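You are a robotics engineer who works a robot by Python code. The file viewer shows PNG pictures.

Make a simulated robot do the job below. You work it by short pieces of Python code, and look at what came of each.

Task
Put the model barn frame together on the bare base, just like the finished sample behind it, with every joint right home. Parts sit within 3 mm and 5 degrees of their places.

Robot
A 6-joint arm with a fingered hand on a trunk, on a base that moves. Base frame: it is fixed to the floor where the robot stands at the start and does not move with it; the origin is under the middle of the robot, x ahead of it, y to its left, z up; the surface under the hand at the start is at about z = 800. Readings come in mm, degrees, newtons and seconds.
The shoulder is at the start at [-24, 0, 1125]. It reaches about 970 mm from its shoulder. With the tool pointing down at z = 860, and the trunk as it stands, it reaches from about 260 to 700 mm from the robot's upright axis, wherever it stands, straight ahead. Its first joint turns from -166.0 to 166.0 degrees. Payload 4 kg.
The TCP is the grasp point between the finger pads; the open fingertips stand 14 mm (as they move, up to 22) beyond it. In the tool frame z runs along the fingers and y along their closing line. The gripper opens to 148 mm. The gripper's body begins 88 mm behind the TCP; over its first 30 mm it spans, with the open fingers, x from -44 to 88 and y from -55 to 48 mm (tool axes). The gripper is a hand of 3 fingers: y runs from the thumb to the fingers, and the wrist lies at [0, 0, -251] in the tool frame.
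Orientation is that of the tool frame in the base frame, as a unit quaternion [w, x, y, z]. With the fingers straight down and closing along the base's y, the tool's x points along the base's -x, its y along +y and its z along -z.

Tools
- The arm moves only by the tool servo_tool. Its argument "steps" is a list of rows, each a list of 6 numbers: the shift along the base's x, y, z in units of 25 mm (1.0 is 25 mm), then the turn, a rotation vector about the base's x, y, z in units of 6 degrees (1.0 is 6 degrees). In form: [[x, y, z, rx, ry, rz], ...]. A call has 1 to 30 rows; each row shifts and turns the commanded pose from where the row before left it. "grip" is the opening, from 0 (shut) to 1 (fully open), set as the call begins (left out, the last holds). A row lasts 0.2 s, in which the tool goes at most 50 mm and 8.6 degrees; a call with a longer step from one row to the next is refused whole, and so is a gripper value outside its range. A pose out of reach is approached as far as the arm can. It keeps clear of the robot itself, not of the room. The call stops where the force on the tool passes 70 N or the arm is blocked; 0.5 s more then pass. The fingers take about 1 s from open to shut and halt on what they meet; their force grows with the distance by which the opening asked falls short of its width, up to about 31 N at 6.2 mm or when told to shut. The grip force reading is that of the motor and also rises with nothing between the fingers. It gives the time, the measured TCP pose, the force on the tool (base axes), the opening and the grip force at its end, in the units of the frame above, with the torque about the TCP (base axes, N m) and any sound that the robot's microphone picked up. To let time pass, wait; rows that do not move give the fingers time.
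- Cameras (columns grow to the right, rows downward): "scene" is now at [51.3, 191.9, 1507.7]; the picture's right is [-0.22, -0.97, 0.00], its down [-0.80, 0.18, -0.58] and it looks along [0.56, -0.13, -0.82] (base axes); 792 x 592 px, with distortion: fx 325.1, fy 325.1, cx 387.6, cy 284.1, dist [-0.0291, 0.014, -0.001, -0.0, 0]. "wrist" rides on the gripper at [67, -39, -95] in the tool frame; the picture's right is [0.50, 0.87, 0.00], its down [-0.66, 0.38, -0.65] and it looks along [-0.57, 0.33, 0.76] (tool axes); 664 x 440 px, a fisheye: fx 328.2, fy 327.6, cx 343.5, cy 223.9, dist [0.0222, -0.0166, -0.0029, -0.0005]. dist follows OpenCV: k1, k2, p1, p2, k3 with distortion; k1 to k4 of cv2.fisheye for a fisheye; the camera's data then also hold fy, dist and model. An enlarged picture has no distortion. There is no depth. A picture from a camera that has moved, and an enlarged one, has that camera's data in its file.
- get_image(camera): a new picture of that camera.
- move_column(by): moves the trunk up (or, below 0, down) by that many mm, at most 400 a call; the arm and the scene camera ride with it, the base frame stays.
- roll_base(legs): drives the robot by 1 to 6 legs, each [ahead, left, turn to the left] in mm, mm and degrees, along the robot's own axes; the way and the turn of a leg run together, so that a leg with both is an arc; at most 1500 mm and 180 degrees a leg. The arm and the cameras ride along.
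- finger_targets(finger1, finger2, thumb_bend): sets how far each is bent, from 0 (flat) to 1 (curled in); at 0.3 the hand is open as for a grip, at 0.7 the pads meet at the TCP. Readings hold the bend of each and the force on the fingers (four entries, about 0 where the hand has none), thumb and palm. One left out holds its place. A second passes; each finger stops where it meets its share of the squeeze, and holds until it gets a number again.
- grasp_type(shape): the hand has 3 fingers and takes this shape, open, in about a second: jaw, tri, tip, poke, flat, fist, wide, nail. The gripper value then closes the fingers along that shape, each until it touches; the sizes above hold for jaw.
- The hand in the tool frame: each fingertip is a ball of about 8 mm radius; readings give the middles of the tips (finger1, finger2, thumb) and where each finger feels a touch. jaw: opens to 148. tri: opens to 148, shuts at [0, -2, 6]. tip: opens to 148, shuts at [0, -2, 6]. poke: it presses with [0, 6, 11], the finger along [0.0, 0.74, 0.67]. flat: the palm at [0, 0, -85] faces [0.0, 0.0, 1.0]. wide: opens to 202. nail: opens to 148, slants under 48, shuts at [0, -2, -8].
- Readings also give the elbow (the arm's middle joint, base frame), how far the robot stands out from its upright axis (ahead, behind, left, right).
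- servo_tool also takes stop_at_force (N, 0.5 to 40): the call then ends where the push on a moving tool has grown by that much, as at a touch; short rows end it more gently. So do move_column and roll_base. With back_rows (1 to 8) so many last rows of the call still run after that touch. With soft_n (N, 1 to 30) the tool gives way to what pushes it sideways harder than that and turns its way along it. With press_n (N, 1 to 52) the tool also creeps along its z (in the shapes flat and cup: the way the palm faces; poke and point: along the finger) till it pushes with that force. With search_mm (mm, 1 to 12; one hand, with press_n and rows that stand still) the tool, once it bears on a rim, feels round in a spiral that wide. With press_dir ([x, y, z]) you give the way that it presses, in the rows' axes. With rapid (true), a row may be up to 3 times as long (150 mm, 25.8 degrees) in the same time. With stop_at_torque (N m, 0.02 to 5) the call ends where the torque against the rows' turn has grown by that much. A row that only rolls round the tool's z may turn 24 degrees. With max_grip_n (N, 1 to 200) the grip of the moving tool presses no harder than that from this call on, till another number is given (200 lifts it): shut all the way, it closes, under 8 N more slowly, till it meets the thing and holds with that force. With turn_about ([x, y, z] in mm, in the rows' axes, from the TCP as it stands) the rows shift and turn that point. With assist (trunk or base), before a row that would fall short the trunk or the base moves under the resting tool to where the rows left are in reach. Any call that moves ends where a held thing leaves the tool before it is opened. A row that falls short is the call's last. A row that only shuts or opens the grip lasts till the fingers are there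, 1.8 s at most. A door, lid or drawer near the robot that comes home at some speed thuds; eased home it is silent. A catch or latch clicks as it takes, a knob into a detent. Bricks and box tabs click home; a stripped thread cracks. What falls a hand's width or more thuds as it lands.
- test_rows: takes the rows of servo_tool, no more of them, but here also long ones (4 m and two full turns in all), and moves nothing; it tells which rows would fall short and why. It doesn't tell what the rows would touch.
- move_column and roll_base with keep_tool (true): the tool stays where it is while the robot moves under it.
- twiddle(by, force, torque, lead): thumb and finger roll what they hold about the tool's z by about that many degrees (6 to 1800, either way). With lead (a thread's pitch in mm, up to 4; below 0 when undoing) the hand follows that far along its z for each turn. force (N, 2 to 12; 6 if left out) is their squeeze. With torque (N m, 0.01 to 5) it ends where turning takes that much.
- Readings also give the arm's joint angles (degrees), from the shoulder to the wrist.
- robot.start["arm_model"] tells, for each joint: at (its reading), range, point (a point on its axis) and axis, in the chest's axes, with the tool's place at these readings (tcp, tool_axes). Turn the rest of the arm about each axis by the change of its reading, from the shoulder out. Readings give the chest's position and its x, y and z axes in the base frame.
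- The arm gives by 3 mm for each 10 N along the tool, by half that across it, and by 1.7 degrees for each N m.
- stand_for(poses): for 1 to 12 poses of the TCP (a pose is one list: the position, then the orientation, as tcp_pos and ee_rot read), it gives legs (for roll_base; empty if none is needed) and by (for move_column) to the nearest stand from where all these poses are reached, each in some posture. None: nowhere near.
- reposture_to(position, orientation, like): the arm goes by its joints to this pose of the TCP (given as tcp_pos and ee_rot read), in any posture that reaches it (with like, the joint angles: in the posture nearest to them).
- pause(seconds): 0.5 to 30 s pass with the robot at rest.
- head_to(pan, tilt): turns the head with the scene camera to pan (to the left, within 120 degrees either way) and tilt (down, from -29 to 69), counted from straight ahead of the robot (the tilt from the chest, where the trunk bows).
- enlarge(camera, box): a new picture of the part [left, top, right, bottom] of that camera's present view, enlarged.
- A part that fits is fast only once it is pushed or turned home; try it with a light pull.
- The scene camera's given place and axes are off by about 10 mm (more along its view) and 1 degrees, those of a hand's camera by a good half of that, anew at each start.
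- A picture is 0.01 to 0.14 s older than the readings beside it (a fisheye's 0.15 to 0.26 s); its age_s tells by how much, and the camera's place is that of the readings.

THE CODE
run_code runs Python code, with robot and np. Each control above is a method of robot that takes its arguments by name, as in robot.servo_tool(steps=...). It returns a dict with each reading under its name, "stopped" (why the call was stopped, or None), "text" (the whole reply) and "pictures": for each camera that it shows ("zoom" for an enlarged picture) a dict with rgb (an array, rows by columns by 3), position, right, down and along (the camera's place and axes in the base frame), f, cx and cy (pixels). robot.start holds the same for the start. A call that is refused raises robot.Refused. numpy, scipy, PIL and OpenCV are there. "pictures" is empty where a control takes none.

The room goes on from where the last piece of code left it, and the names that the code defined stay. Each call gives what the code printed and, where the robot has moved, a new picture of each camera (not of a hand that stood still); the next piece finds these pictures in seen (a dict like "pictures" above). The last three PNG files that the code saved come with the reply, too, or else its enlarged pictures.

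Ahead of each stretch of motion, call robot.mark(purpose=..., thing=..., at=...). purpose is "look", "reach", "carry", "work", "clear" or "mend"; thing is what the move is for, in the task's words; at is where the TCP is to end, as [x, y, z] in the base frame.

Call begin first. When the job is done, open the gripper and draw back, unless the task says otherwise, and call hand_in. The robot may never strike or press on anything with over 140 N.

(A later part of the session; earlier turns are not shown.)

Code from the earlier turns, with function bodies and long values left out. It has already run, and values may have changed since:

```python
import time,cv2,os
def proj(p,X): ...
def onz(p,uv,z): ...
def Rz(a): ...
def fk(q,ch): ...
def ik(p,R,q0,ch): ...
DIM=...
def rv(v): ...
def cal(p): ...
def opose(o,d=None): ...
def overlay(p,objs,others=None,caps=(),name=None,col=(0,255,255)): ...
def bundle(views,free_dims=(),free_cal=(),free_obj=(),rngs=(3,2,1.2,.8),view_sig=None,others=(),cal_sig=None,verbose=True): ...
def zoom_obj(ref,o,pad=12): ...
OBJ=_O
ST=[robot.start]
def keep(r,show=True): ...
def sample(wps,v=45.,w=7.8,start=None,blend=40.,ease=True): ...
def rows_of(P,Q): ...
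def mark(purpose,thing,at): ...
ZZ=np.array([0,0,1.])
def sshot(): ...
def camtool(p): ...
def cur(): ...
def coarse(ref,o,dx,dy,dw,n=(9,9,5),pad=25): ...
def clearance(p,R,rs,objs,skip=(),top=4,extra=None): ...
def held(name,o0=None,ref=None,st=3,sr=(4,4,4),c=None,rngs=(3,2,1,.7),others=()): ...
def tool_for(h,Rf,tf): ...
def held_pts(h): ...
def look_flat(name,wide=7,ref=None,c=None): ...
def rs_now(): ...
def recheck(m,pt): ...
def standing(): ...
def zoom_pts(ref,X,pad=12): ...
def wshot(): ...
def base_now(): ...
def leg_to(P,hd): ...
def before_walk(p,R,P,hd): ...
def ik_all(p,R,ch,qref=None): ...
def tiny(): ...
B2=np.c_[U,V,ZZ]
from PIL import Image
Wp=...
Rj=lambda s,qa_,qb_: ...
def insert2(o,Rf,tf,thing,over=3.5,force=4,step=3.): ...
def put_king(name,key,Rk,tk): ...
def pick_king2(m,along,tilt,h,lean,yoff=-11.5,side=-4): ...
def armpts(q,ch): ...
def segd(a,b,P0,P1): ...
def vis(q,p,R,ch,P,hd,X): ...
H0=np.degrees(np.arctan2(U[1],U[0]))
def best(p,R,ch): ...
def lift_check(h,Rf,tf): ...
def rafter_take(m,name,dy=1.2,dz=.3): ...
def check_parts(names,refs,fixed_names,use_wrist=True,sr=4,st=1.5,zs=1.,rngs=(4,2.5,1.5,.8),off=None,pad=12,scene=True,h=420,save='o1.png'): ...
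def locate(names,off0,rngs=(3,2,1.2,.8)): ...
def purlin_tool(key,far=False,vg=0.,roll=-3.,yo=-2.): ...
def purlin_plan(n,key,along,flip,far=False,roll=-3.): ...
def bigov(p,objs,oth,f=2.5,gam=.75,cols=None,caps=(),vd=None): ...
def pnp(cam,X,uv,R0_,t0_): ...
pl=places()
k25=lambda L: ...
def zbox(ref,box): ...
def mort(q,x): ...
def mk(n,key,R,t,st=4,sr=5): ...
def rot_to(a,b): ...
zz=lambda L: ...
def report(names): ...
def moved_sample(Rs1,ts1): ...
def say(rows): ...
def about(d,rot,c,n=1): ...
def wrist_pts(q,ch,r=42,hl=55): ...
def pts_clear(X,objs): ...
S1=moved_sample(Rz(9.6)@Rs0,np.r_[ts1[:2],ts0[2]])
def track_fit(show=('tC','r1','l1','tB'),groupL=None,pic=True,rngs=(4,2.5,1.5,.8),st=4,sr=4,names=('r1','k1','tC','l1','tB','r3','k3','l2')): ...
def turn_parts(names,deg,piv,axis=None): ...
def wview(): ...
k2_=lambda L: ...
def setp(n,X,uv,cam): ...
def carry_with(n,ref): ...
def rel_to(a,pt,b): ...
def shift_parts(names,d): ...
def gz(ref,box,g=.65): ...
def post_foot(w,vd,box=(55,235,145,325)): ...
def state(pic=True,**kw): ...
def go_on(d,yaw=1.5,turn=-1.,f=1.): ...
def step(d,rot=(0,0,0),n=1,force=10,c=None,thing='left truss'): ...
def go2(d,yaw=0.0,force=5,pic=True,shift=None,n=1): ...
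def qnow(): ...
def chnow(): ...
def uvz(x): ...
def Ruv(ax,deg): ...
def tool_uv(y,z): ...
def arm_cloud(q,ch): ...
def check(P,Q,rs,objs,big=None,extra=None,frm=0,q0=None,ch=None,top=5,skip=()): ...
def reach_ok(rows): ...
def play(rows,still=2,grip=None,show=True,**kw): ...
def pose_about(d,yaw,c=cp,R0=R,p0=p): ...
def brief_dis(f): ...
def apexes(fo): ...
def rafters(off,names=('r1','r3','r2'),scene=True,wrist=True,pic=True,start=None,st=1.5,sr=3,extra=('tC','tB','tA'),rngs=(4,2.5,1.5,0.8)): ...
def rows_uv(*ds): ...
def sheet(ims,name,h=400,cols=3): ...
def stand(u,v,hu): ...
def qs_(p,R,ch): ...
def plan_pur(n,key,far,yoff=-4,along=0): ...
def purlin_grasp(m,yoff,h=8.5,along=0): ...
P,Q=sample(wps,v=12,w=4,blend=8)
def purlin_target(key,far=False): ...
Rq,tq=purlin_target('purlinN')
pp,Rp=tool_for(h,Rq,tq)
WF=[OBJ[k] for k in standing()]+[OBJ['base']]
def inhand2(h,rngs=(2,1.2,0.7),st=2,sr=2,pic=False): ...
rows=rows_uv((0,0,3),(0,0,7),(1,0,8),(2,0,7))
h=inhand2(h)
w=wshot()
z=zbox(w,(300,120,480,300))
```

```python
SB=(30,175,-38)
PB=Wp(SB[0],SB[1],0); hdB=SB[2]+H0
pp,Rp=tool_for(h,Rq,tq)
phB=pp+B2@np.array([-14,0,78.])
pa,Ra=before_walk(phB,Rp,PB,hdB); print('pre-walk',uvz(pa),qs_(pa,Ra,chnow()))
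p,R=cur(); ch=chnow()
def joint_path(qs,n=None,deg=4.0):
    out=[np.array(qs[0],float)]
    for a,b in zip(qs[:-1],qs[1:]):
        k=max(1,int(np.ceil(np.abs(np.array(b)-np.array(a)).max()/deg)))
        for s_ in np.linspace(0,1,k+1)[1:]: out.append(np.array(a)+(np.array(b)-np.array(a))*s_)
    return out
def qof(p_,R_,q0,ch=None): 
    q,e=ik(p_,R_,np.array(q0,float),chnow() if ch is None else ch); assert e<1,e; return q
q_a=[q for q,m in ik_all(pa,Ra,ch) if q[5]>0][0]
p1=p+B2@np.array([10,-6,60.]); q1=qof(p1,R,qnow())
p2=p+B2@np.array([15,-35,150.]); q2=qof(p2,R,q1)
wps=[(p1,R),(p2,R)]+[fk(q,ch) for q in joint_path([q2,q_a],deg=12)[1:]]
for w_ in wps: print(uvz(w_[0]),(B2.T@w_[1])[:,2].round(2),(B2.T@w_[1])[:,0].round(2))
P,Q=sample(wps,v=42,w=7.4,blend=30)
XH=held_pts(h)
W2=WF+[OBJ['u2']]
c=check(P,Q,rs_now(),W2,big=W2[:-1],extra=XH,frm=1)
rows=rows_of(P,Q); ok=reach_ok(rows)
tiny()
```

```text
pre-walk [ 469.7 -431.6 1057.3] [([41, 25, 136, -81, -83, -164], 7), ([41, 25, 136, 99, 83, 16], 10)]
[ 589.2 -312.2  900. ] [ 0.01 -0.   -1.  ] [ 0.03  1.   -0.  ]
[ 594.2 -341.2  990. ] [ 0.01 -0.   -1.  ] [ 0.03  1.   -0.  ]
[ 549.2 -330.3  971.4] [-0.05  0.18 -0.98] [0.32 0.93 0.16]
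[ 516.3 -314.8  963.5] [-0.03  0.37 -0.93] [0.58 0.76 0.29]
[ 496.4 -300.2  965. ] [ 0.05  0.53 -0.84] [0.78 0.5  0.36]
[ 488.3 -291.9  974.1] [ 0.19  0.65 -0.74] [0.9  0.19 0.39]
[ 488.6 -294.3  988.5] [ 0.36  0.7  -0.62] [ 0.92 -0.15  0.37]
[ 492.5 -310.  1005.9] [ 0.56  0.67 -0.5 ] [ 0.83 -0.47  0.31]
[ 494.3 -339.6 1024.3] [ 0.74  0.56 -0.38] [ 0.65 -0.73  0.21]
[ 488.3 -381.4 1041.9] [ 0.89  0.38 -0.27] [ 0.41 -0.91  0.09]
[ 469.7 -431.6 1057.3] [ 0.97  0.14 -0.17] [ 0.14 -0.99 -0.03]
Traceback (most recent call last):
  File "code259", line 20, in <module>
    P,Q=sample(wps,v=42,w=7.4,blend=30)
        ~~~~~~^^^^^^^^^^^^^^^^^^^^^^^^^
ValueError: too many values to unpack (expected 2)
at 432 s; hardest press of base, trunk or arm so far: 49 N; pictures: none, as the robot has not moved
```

```python
qsj=joint_path([q2,q_a],deg=12)[1:]
n_=len(qsj)
wps=[(p1,R),(p2,R)]
for i,q in enumerate(qsj):
    s_=(i+1)/n_
    pos=p2+(pa-p2)*s_+np.array([0,0,1.])*55*np.sin(np.pi*min(1,s_*1.15))**0.8*(s_<0.87)+B2@np.array([10,-45,0.])*np.sin(np.pi*s_)
    wps.append((pos,fk(q,ch)[1]))
for w_ in wps: print(uvz(w_[0]),end=' ')
print()
P,Q=sample(wps,v=42,w=7.4,blend=30)
XH=held_pts(h)
W2=WF+[OBJ['u2']]
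c=check(P,Q,rs_now(),W2,big=W2[:-1],extra=XH,frm=4)
rows=rows_of(P,Q); ok=reach_ok(rows)
b0=base_now()[0]
print('bar to axis min',min(np.linalg.norm((P[i]+XH@Q[i].as_matrix().T-b0)[:,:2],axis=1).min() for i in range(len(P))))
tiny()
```

```text
[ 589.2 -312.2  900. ] [ 594.2 -341.2  990. ] [ 583.8 -366.6 1023.5] [ 572.9 -390.2 1047.3] [ 561.3 -410.3 1064.5] [ 548.7 -425.7 1074.9] [ 534.9 -435.7 1078.3] [ 519.8 -440.4 1074.8] [ 503.8 -440.4 1064.8] [ 486.9 -437.  1049.9] [ 469.7 -431.6 1057.3] 
n 31 ikerr 0.00 q end [ 41.  25. 136.  99.  83.  16.] min [-11.  23.  78.  -3.  29. -18.] max [ 41.  36. 136.  99.  89.  22.] maxstep 7.3
 hand [('r2', (66.4, 'held', 27)), ('k2', (74.3, 'held', 27)), ('tA', (82.1, 'held', 4)), ('tB', (97.3, 'held', 4)), ('r3', (100.2, 'held', 4))]
 arm [('r2', (209.0, 30))]
 test_rows: every row is in reach
fingertips at the last pose, as now be
bar to axis min 333.2460745247985
at 432 s; hardest press of base, trunk or arm so far: 49 N; pictures: scene, wrist, o1.png
```

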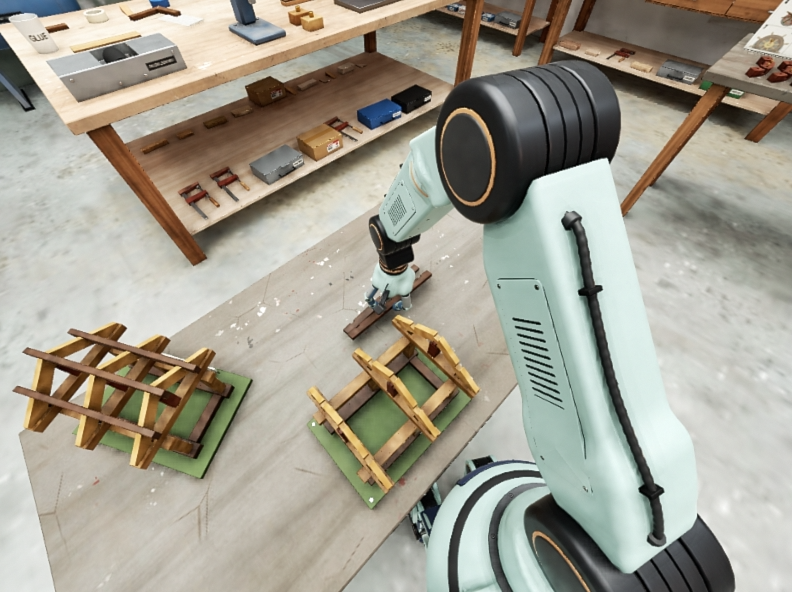

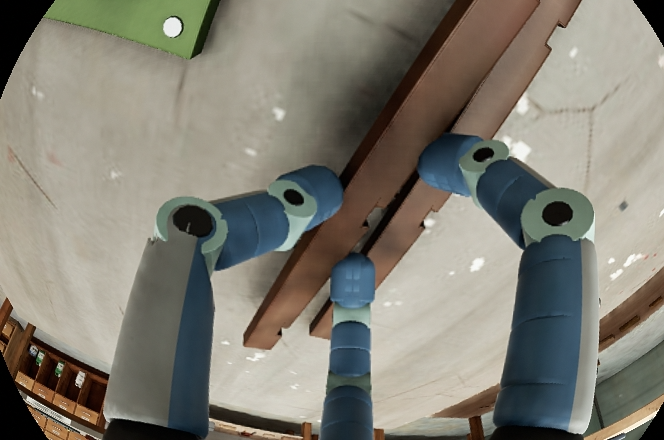

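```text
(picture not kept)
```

```python
wps[-2]=(wps[-2][0]+np.array([0,0,10.]),wps[-2][1])
P,Q=sample(wps,v=42,w=7.4,blend=30)
c=check(P,Q,rs_now(),W2,big=W2[:-1],extra=XH,frm=0)
rows=rows_of(P,Q); ok=reach_ok(rows)
def walk_sweep(p_,R_,legs,objs,rs,extra=None,n=16,q=None):
    b,a=base_now(); b=b.copy(); out={}; path=[]
    pl_=Rz(-a)@(p_-b); Rl=Rz(-a)@R_
    c_,Rc=chnow(); cl=Rz(-a)@(c_-b); Rcl=Rz(-a)@Rc
    for L in legs:
        for i in range(n):
            b=b+Rz(a+L[2]/n/2)@np.array([L[0]/n,L[1]/n,0]); a+=L[2]/n; path.append(np.r_[uvz(b)[:2],a-H0])
            for k,(d,w_) in clearance(b+Rz(a)@pl_,Rz(a)@Rl,rs,objs,top=4,extra=extra):
                if k!='table' and (k not in out or d<out[k][0]): out[k]=(d,w_,len(path))
            if q is not None:
                d,k=pts_clear(arm_cloud(q,(b+Rz(a)@cl,Rz(a)@Rcl)),objs); k='arm:'+k
                if k not in out or d<out[k][0]: out[k]=(d,'arm',len(path))
    print(' sweep',sorted(out.items(),key=lambda kv:kv[1][0])[:4],'end',path[-1].round(0)); 
    return min([v[0] for v in out.values()]+[999]),np.array(path)
dmin,_=walk_sweep(pa,Ra,[leg_to(PB,hdB)],W2+S1,rs_now(),XH,q=q_a)
if ok and dmin>15 and c['hand']>5:
    mark('carry','purlin',pp)
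    r=play(rows,still=2)
    h=inhand2(h)
tiny()
```

```text
n 31 ikerr 0.00 q end [ 41.  25. 136.  99.  83.  16.] min [-11.  23.  78.  -3.  29. -18.] max [ 41.  36. 136.  99.  89.  22.] maxstep 7.3
 hand [('tA', (12.3, 'cam', 0)), ('r2', (14.2, 'cam', 0)), ('u2', (16.2, 'held', 0)), ('table', (22.7, 'held', 0)), ('l1', (47.6, 'cam', 0))]
 arm [('r2', (118.5, 0))]
 test_rows: every row is in reach
fingertips at the last pose, as now be
 sweep [('r2', (19.1, 'f2d', 8)), ('r3', (30.9, 'held', 9)), ('k2', (39.4, 'f2d', 8)), ('r1', (50.1, 'held', 14))] end [ 30. 175. -38.]
  ! ['heard: thud']
  STOPPED stopped in row 10: the held thing left the tool; the commanded pose is now the measured one
  at [ 579.3 -379.9 1035.2] F [-0.5  0.7  0.2] ff [0.1, 0.0, 0.0, 0.1, 0.1, 0.1] q [  3.  27.  84.  13.  73. -11.]
fit: [('w356', 'u1', 16, 0.2), ('w356', 'u1', 18, 0.26)]
t 434.3 in hand [-1.21  4.84  6.05] roll 10.5 axis [ 0.99 -0.08 -0.07] ff [0.1, 0.0, 0.0, 0.1, 0.1, 0.1] touch None
at 434 s; hardest press of base, trunk or arm so far: 49 N; pictures: scene, wrist, o1.png
```

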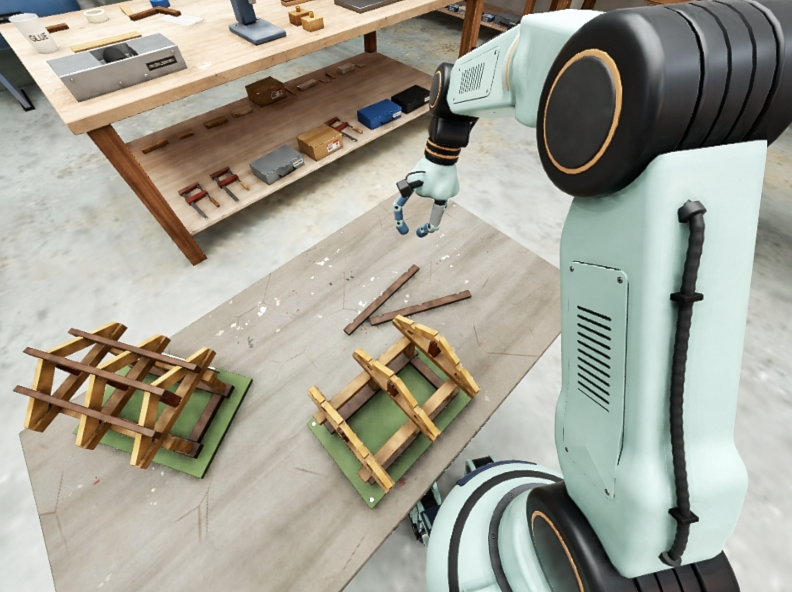

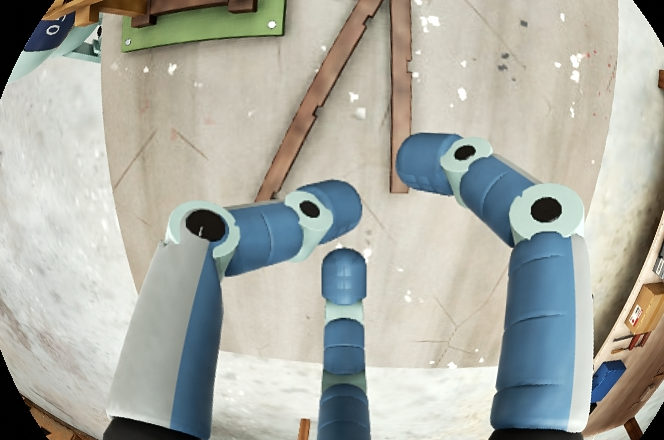

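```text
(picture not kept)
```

```python
s=sshot(); c1=cal(s)
a=onz(c1,(371,322),805)[0]; b=onz(c1,(470,294),805)[0]; print(uvz(a),uvz(b),np.linalg.norm(a-b))
mid_=(a+b)/2; d=a-b
OBJ['u1']['xyw']=np.array([mid_[0],mid_[1],np.degrees(np.arctan2(d[1],d[0]))])
ims=[]
for k in ('u1','u2'):
    o=dict(OBJ[k]); z=zoom_obj(s,o,18)
    coarse(z,o,6,6,3,(9,9,5))
    bundle([(z,[o])],free_obj=[o],rngs=(3,1.5,1),verbose=False)
    print(k,o['xyw'].round(1),(o['xyw']-OBJ[k]['xyw']).round(1),uvz(opose(o)[1]),(B2.T@opose(o)[0]).round(2).tolist())
    OBJ[k]['xyw']=o['xyw'].copy(); ims.append(overlay(z,[o]))
sheet(ims,'o2.png',600,2)
F4,d=rafters(np.zeros(3),wrist=False,sr=2,pic=False)
```

```text
[ 590.8 -240.8  805. ] [ 474.7 -483.2  805. ] 268.783983299582
u1 [ 614.6 -191.9   81.5] [0.3 1.6 0.3] [ 533.4 -360.5  805.6] [[0.43, -0.9, 0.0], [0.9, 0.43, 0.0], [0.0, 0.0, 1.0]]
u2 [ 684.7 -120.   111.5] [-2.   1.1  0. ] [ 621.3 -311.8  805.6] [[-0.08, -1.0, 0.0], [1.0, -0.08, 0.0], [0.0, 0.0, 1.0]]
rafterL apex [-0.7 -1.7  1.3] far notch [-0.5 -1.5  1.6] near notch [-0.5 -0.9  1. ] far foot [-0.3 -1.2  1.8] near foot [-0.3 -0.3  0.8]
rafterM apex [-0.3 -0.9  1.7] far notch [-0.1 -0.9  1.9] near notch [-0.1 -0.7  1.4] far foot [ 0.  -0.9  2.1] near foot [ 0.  -0.6  1.3]
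rafterR apex [-0.4 -0.3  1.5] far notch [-0.3 -0.6  1.7] near notch [-0.3 -0.1  1.3] far foot [-0.2 -0.7  1.8] near foot [-0.1 -0.   1.1]
tieL [ 0.3 -0.4  0.1] tieM [-0.2 -0.8  0.6] tieR [-0.2 -0.2  0.8]
at 434 s; hardest press of base, trunk or arm so far: 49 N; pictures: o2.png
```

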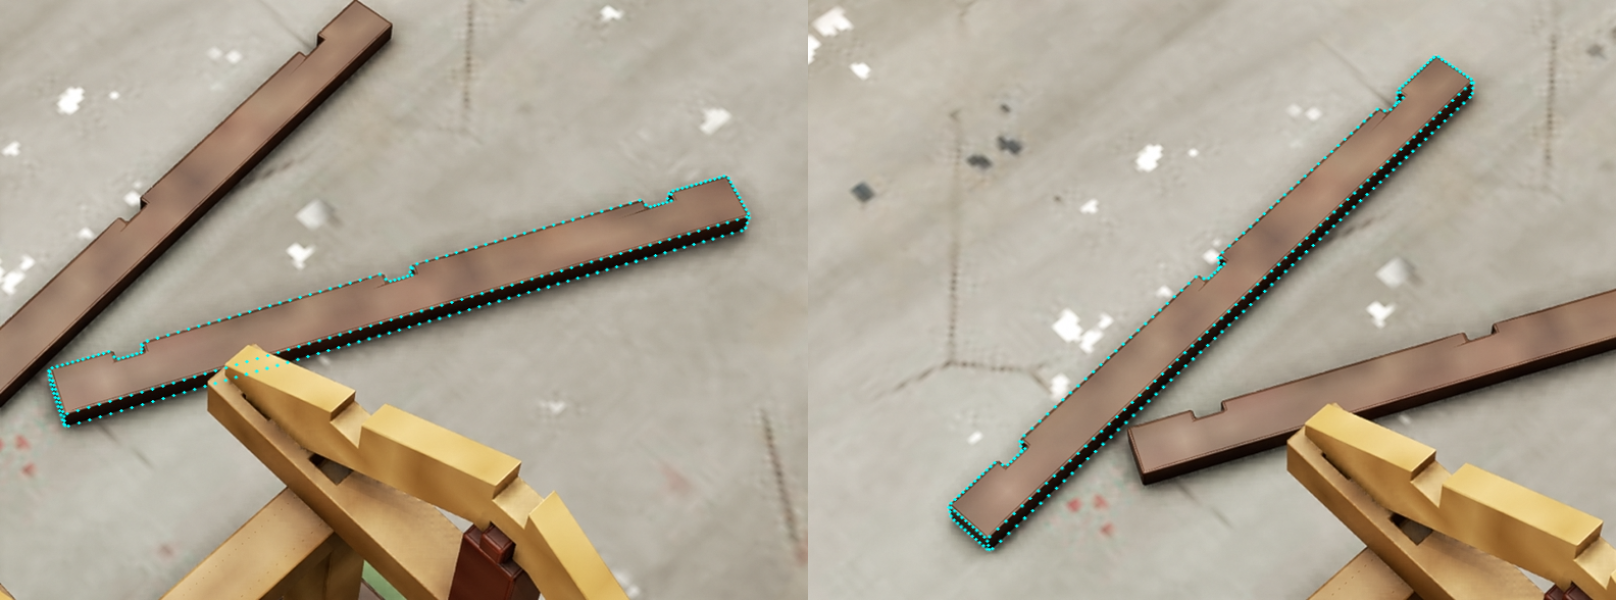

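```python
mo=dict(OBJ['u1']); mo['R'],mo['t']=opose(OBJ['u1']); 
def purlin_grasp(m,yoff,h=8.5,along=0):
    Rm=m['R']
    x=Rm[:,0]*[1,1,0]; x/=np.linalg.norm(x); y=-Rm[:,1]*[1,1,0]; y-=x*(x@y); y/=np.linalg.norm(y)
    z=-ZZ; R_=np.c_[np.cross(y,z),y,z]
    C=m['t']+x*along; C=np.r_[C[:2],m.get('zt',DIM['zt'])+h]
    return C-R_@np.array([0,yoff,6.0]),R_
pg,Rg=purlin_grasp(mo,-6,8.5)
W=[OBJ[k] for k in standing()]+[OBJ['base'],OBJ['u1'],OBJ['u2']]
print(uvz(pg),clearance(pg,Rg,34,W,top=5),qs_(pg,Rg,chnow()))
hov=pg+np.array([0,0,30.])
p,R=cur()
P,Q=sample([(hov+np.array([0,0,50.]),Rg),(hov,Rg)],v=42,w=7.4,blend=40)
c=check(P,Q,82,W,big=W[:-2]); rows=rows_of(P,Q)
if reach_ok(rows) and c['hand']>8:
    mark('mend','purlin',pg)
    keep(robot.grasp_type(shape='nail'),False)
    r=play(rows,still=2,grip=0.22,max_grip_n=8)
    print(r['fingertips'],r['bend'],r['grip_width'])
w=wshot(); z=zbox(w,(200,80,520,400)); Image.fromarray((255*(z['rgb']/255.)**0.7).astype('uint8')).save('o1.png')
s=sshot(); z=zoom_pts(s,[cur()[0]],60); Image.fromarray(z['rgb']).save('o2.png')
```

```text
[ 538.9 -363.   815.3] [('table', (0.2, 'f1tip')), ('u1', (5.0, 'f1tip')), ('tA', (17.8, 'cam')), ('r2', (27.8, 'cam')), ('u2', (30.4, 'f1d'))] [([-3, 38, 109, -1, 26, -1], 37), ([-3, 38, 109, 179, -26, 179], -15)]
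n 8 ikerr 0.00 q end [ -3.  34. 110.  -1.  29.  -2.] min [ -3.  26.  84.  -1.  29. -11.] max [  3.  34. 110.  13.  73.  -2.] maxstep 9.8
 hand [('tA', (17.3, 'cam', 7)), ('r2', (21.1, 'cam', 7)), ('u2', (21.2, 'f1tip', 7)), ('table', (30.2, 'f1tip', 7)), ('u1', (38.9, 'f1tip', 7))]
 arm [('r2', (128.8, 7))]
 test_rows: every row is in reach
fingertips at the last pose, as now be
  at [ 540.  -365.1  843.3] F [-0.1  0.  -0.4] ff [0.0, 0.0, 0.1, 0.0, 0.0, 0.0] q [ -3.  34. 110.  -0.  28.  -2.]
[[17.6, 10.5, -9.1], [-18.0, 9.7, -9.5], [0.8, -30.2, -5.7]] [0.69, 0.69, 0.52] 32.5
at 438 s; hardest press of base, trunk or arm so far: 49 N; pictures: scene, wrist, o1.png, o2.png
```

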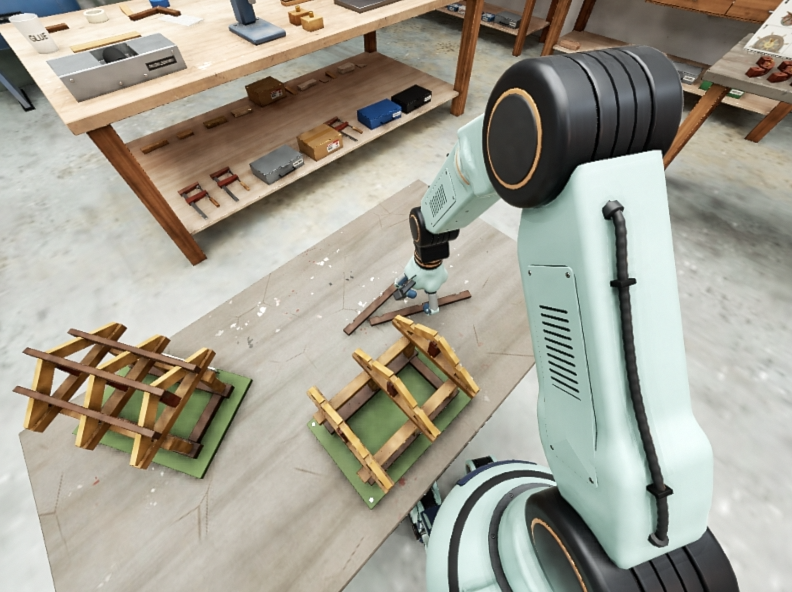

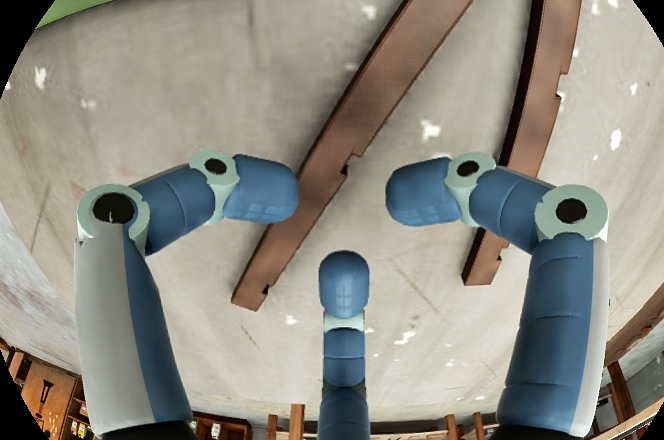

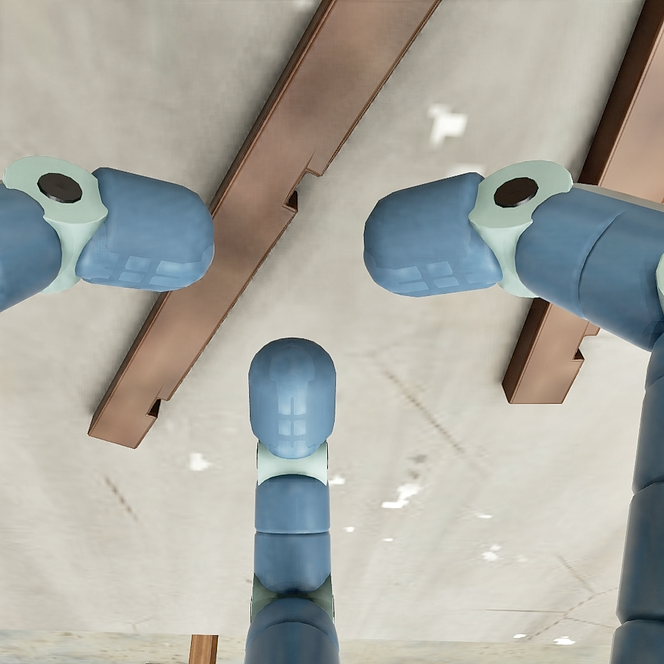

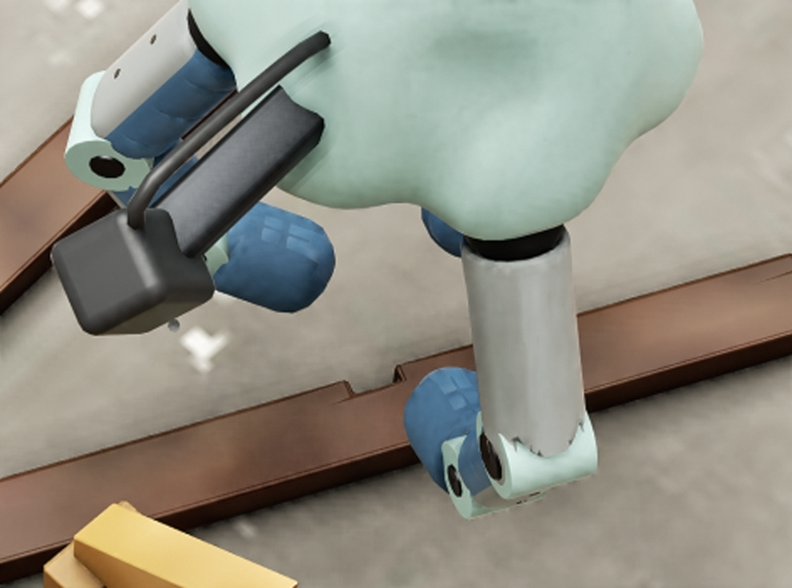

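```python
m=look_flat('u1')
T=np.array(ST[0]['fingertips'],float); Tf=(T[0]+T[1])/2; Tt=T[2]
cmid=(Tf+Tt)/2; cmid[0]=0
_,R0_=purlin_grasp(m,0)
lean=np.degrees(np.arctan2(Tt[2]-Tf[2],Tf[1]-Tt[1]))
Rg=R0_@rv([lean,0,0]); print('lean',lean,'tip z',[(Rg@t)[2].round(1) for t in T])
C=np.r_[m['t'][:2],m['zt']+8.6]
pg=C-Rg@cmid; print(uvz(pg),uvz(cur()[0]))
print(clearance(pg,Rg,30,[o for o in W if o['name']!='u1'],top=4))
P,Q=sample([(pg+np.array([0,0,13.]),Rg)],v=14,w=3,blend=8); rows=rows_of(P,Q)
if reach_ok(rows+rows_uv((0,0,-15))):
    r=play(rows,still=2)
    mm=recheck(m,(0,0,0)); print('want y',cmid[1], 'roll',np.degrees(np.arctan2(-mm['Rt'][2,1],-mm['Rt'][1,1])))
    Tb=(T-mm['tt'])@mm['Rt']; print('tips in bar frame',Tb.round(1))
tiny()
```

```text
fit: [('w361', 'u1', 155, 0.15), ('w361', 'u1', 127, 0.14)]
u1 shift [ 1.5  1.1 -0.1] table 801.4
lean 5.1046839695850315 tip z [np.float64(8.1), np.float64(8.6), np.float64(8.4)]
[ 543.6 -363.8  801.7] [ 540.  -365.1  843.3]
[('table', (-14.8, 'f1tip')), ('u2', (22.6, 'f1m')), ('tA', (32.9, 'cam')), ('r2', (43.8, 'cam'))]
 test_rows: every row is in reach
fingertips at the last pose, as now be
  at [ 542.6 -364.8  815.1] F [ 0.  -0.6  0.2] ff [0.1, 0.0, 0.1, 0.0, 0.0, 0.1] q [ -3.  40. 103.  -1.  34.  -1.]
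fit: [('w362', 'u1', 150, 0.18), ('w362', 'u1', 126, 0.16)]
grasp point in tool [ 1.6 -8.9 10.9] tip height 8.8 axis [ 1.    0.   -0.01]
want y -10.05 roll -5.116826482659171
tips in bar frame [[ 16.2 -21.1  18.1]
 [-19.4 -20.4  18.8]
 [ -0.8  19.7  18.5]]
at 439 s; hardest press of base, trunk or arm so far: 49 N; pictures: scene, wrist, o1.png
```

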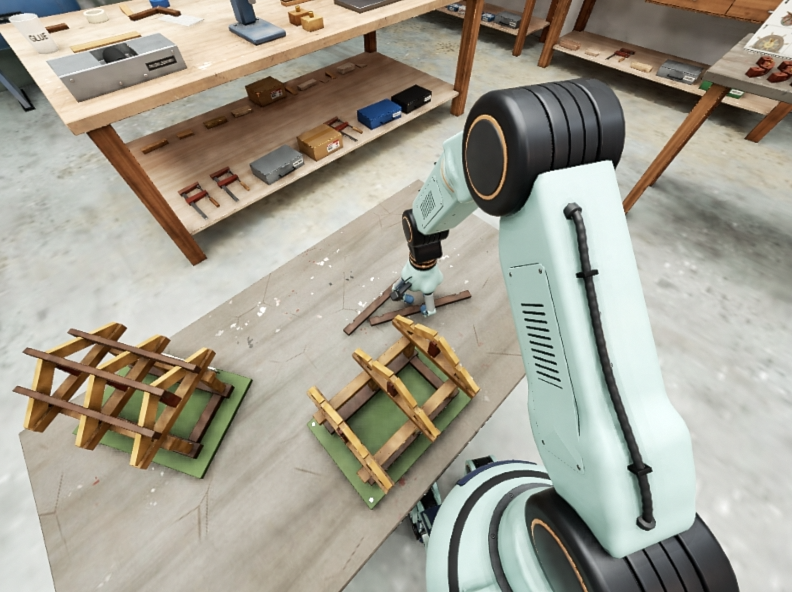

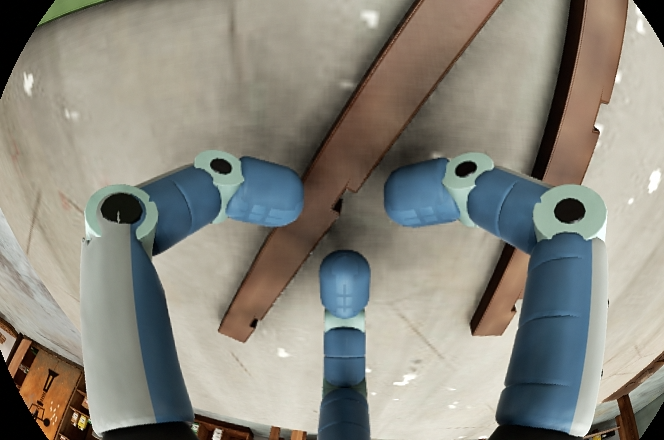

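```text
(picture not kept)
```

```python
print(ST[0]['fingertips'])
Rn_=cur()[1]; dy=(Rn_@np.array([0.8,0.5,0]))@B2
rows=rows_uv((dy[0],dy[1],-5),(0,0,-4),(0,0,-2.5),(0,0,-1.5),(0,0,-1.5),(0,0,-1.0),(0,0,-1.0))
if reach_ok(rows):
    r=play(rows,still=2,stop_at_force=2.0)
    print(r.get('touch'),r['fingertips'])
    mm=recheck(mm,(0,0,0)); T=np.array(r['fingertips'],float)
    print('tips in bar frame',((T-mm['tt'])@mm['Rt']).round(1))
    if r.get('touch'): print('touch in bar frame',[None if t is None else ((np.array(t)-mm['tt'])@mm['Rt']).round(1) for t in r['touch']])
tiny()
```

```text
[[20.4, 11.5, -8.5], [-21.6, 11.6, -8.3], [-0.2, -23.7, -8.2]]
 test_rows: every row is in reach
fingertips at the last pose, as now be
  STOPPED stopped in row 8: the force on the tool changed by as much as was asked; the commanded pose now lies on the row's line, as far along as the tool got
  at [ 543.7 -362.6  801.5] F [0.2 0.6 0.2] ff [0.3, 0.0, 0.0, 0.0, 0.1, 0.0] q [ -4.  42. 103.  -2.  33.  -0.]
None [[20.4, 11.5, -8.5], [-21.6, 11.6, -8.3], [-0.8, -24.7, -8.4]]
fit: [('w363', 'u1', 148, 0.13), ('w363', 'u1', 123, 0.12)]
grasp point in tool [-1.4 -7.6 -3.7] tip height -5.6 axis [ 1.    0.01 -0.01]
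tips in bar frame [[ 21.9 -19.3   3. ]
 [-20.1 -19.6   3.1]
 [  0.5  16.7   6.1]]
at 441 s; hardest press of base, trunk or arm so far: 49 N; pictures: scene, wrist, o1.png
```

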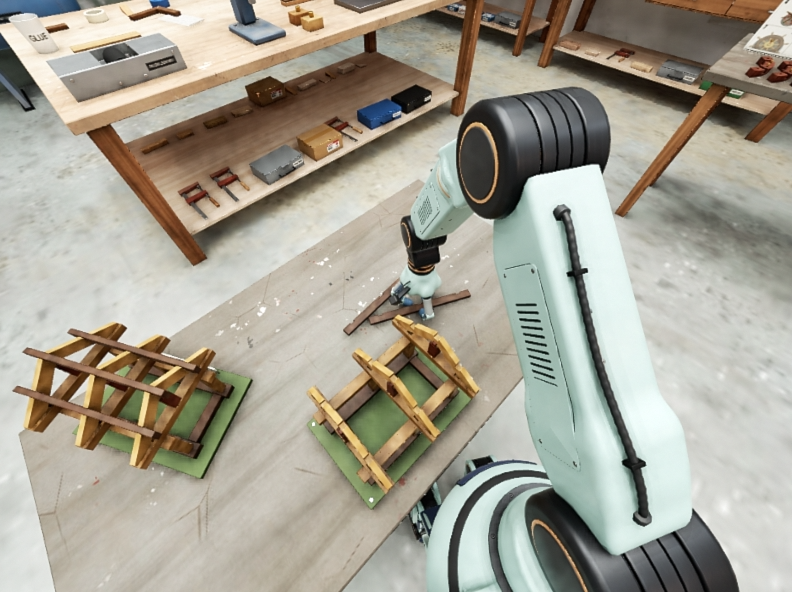

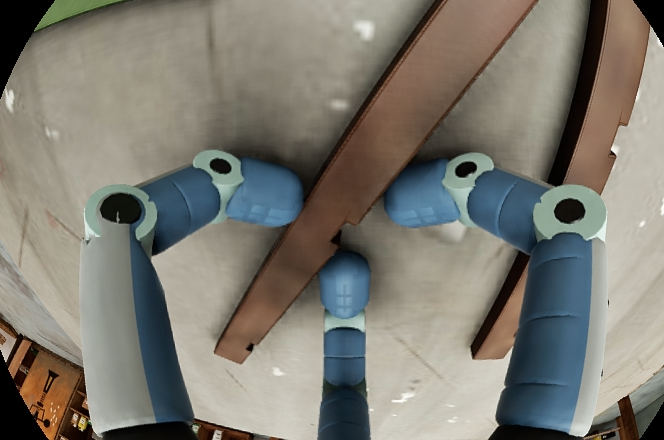

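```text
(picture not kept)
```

```python
p,R=cur()
c_=p+R@np.array([0,11.5,-8.4])
rot=R@np.array([-5.1,0,0])
rows=about(np.array([0,0,0.0]),rot,c_,3)
if reach_ok(rows):
    r=play(rows,still=3,grip=0.25)
    print(r.get('touch'),r['fingertips'])
    mm=recheck(mm,(0,0,0)); T=np.array(r['fingertips'],float)
    print('tips in bar frame',((T-mm['tt'])@mm['Rt']).round(1))
    if r.get('touch'): print('touch in bar frame',[None if t is None else ((np.array(t)-mm['tt'])@mm['Rt']).round(1) for t in r['touch']])
tiny()
```

```text
test_rows: every row is in reach
fingertips at the last pose, as now be
  at [ 545.  -363.3  800. ] F [0.2 0.1 0.7] ff [0.1, 0.4, 0.0, 0.1, 0.0, 0.1] q [ -3.  40. 108.  -1.  25.  -0.]
[None, [-16.7, 12.9, 0.3], None] [[23.0, 12.8, -8.2], [-23.1, 12.5, -8.0], [0.3, -26.9, -8.4]]
fit: [('w364', 'u1', 161, 0.09), ('w364', 'u1', 132, 0.06)]
grasp point in tool [-1.3 -8.2 -5.5] tip height -6.8 axis [ 1.    0.01 -0.  ]
tips in bar frame [[ 24.4 -20.8   2.7]
 [-21.7 -20.8   2.7]
 [  1.5  18.8   2.7]]
touch in bar frame [None, array([-15.3, -21.2,  -5.6]), None]
at 442 s; hardest press of base, trunk or arm so far: 49 N; pictures: scene, wrist, o1.png
```

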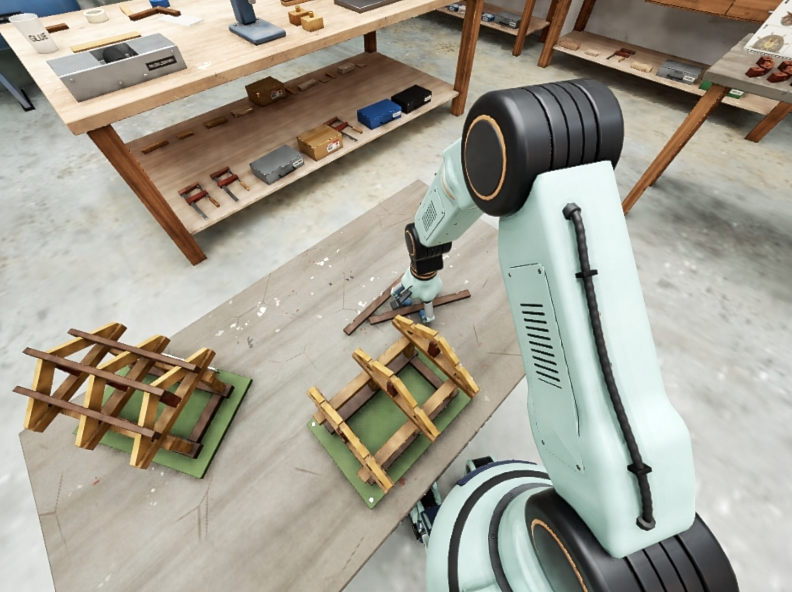

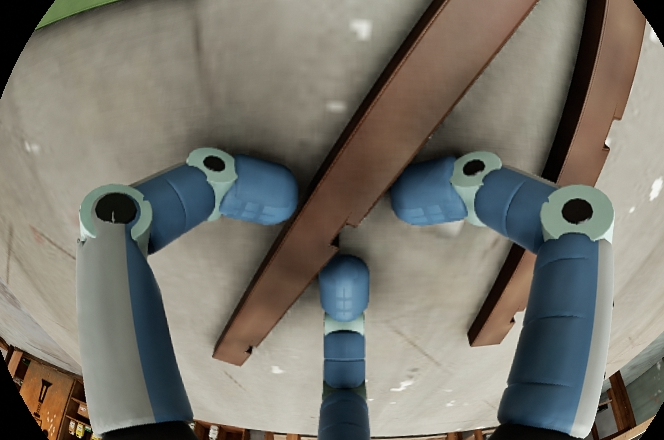

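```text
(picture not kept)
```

```python
mark('reach','purlin',cur()[0])
r=robot.servo_tool(steps=[[0.]*6]*6,grip=0,max_grip_n=6,press_n=3); keep(r,False)
print(r['text'][:900])
h=dict(mm); h['tt']=mm['tt']+np.array([0,1.5,0])
h=inhand2(h,pic=True)
def contacts(h):
    T=np.array(ST[0]['fingertips'],float)
    print('tips in bar frame',((T-h['tt'])@h['Rt']).round(1).tolist(),'touch',[None if t is None else ((np.array(t)-h['tt'])@h['Rt']).round(1).tolist() for t in (ST[0].get('touch') or [])])
contacts(h)
```

```text
time_s: 445.0
tcp_pos: [626.2, -191.5, 799.2]
ee_rot: [0.0, 0.758, 0.653, -0.002]
force: [1.0, 1.3, 2.9]
mean force: [0.01, -0.06, 2.91]
wrist_torque: [-0.02, 0.05, -0.01]
grip_width: 25.7
finger_force: 6.1
shape: nail
bend: [0.7, 0.7, 0.55]
finger forces: [4.3, 4.3, 0.1, 0.0, 10.0, 0.0]
fingertips: [[15.7, 10.3, -8.9], [-13.7, 9.8, -8.7], [0.1, -22.0, -8.5]]
touch: [[14.6, 4.8, -5.2], [-13.9, 3.6, -5.1], [-0.4, -18.2, -5.9]]
joint angles: [-3.4, 40.4, 0.0, 107.4, -1.4, 24.8, -0.4]
elbow: [452.4, -161.0, 1348.1]
joints allow a turn about the tool's z of: [170.0, -170.0]
trunk travel left (down, up): [-275.0, 42.0]
robot x, y, heading: [175.8, -116.9, -13.4]
stands out: [506.0, 278.0, 348.0, 260.0]
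chest position: [123.2, -98.8, 1129.6]
chest axes: [[0.964, -0.2307, -0.1321], [0.2328, 0.9725, 0.0], [0.1285, -0.0307, 0.9912]]
head pan, tilt: [-12.9, 54.7]
hardest press of base, trunk or ar
fit: [('w365', 'u1', 150, 0.07), ('w365', 'u1', 116, 0.04)]
t 445.0 in hand [-1.61 -7.5  -6.55] roll 1.1 axis [ 1.    0.01 -0.  ] ff [4.3, 4.3, 0.1, 0.0, 10.0, 0.0] touch [[14.6, 4.8, -5.2], [-13.9, 3.6, -5.1], [-0.4, -18.2, -5.9]]
tips in bar frame [[17.4, -17.6, 2.6], [-12.0, -17.3, 2.5], [1.6, 14.5, 1.7]] touch [[16.3, -12.2, -1.2], [-12.2, -11.2, -1.2], [1.1, 10.7, -0.9]]
at 445 s; hardest press of base, trunk or arm so far: 49 N; pictures: scene, wrist, o1.png
```

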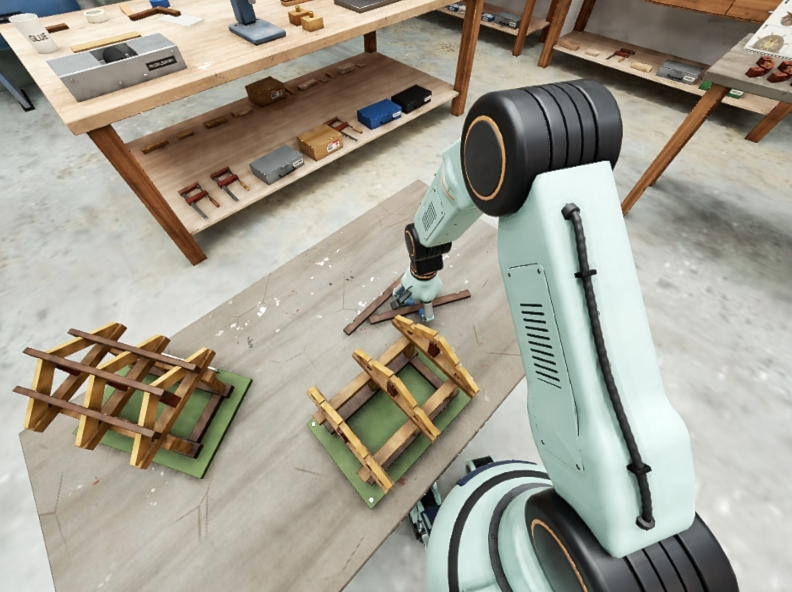

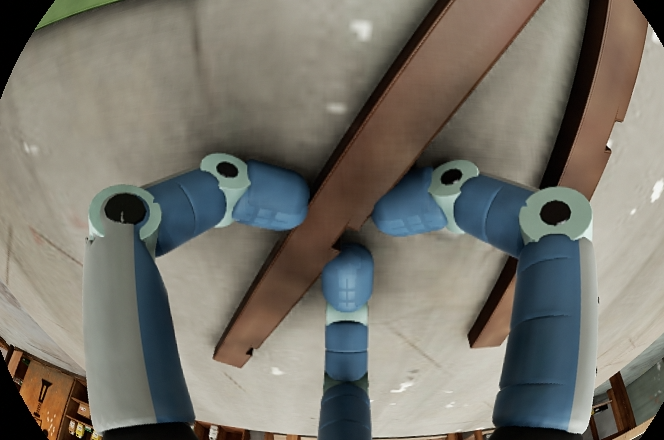

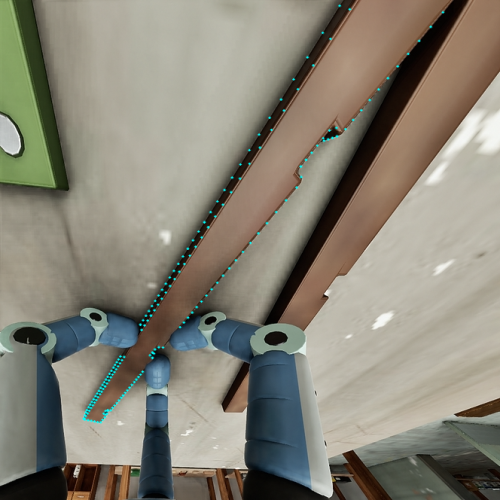

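```python
w=wshot(); z=zbox(w,(290,165,420,295))
q=cal(z); im=(255*(z['rgb']/255.)**0.7).astype('uint8').copy()
pt,Rt_=camtool(w); Rb=Rt_@h['Rt']; tb=pt+Rt_@h['tt']
def dots(X,col,rad=2):
    for u in proj(q,np.array(X)): cv2.circle(im,(int(u[0]),int(u[1])),rad,col,-1)
for x in (-4.73,4.73):
    dots([tb+Rb@np.array([x,y,2.5]) for y in np.arange(-30,-9,1.5)],(255,0,0))
for x,col in ((-15,(0,255,255)),(15,(0,255,255)),(-10,(255,255,0)),(10,(255,255,0)),(20,(0,255,0)),(-20,(0,255,0))):
    dots([tb+Rb@np.array([x,y,2.5]) for y in (-17.8,)],col,4)
Image.fromarray(im).resize((1100,1100),Image.LANCZOS).save('o1.png')
# fit a ball outline for each finger by hand later
print(proj(q,np.array([tb+Rb@np.array([x,-17.8,2.5]) for x in (-20,-15,-10,10,15,20)]))*1100/664)
print(np.linalg.norm(q['position']-(tb+Rb@np.array([-15,-17.8,2.5]))),np.linalg.norm(q['position']-(tb+Rb@np.array([15,-17.8,2.5]))),q['f']*1100/664)
```

```text
[[419.51 921.29]
 [471.97 862.92]
 [526.87 801.84]
 [774.64 526.17]
 [844.74 448.18]
 [918.63 365.97]]
128.23499019363246 110.91518492781688 2687.876506024096
at 445 s; hardest press of base, trunk or arm so far: 49 N; pictures: o1.png
```

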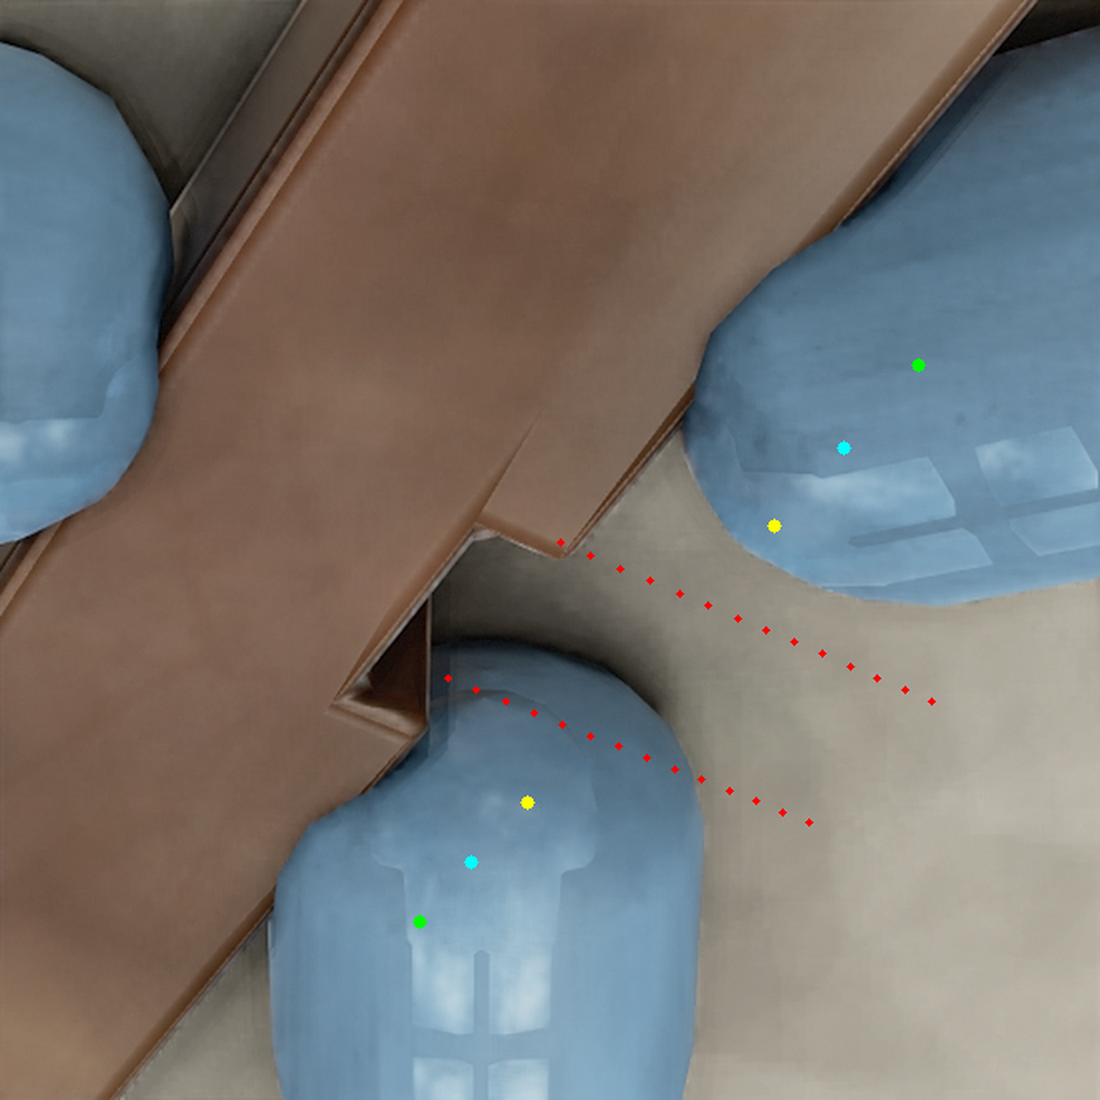

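```python
rows=rows_uv((0,0,6),(0,0,8),(0,0,8),(0,0,8))
if reach_ok(rows):
    mark('carry','purlin',cur()[0]+np.array([0,0,30.]))
    r=play(rows,still=2)
    h=inhand2(h,pic=True); contacts(h)
```

```text
test_rows: every row is in reach
fingertips at the last pose, as now be
  at [ 546.3 -362.7  828.3] F [-0.1  0.2 -0.1] ff [3.7, 3.6, 0.0, 0.0, 7.0, 0.1] q [ -4.  36. 108.  -1.  28.  -0.]
fit: [('w367', 'u1', 148, 0.1), ('w367', 'u1', 113, 0.07)]
t 446.3 in hand [-1.64 -7.85 -5.86] roll 0.0 axis [ 1.    0.03 -0.03] ff [3.7, 3.6, 0.0, 0.0, 7.0, 0.1] touch [[15.7, 3.0, -5.9], [-14.0, 2.4, -3.4], [0.3, -17.5, -7.5]]
tips in bar frame [[17.9, -17.6, 2.5], [-13.8, -16.9, 4.5], [1.5, 14.9, 1.5]] touch [[17.6, -10.3, -0.5], [-12.1, -10.6, -2.1], [1.7, 9.7, 1.6]]
at 446 s; hardest press of base, trunk or arm so far: 49 N; pictures: scene, wrist, o1.png
```

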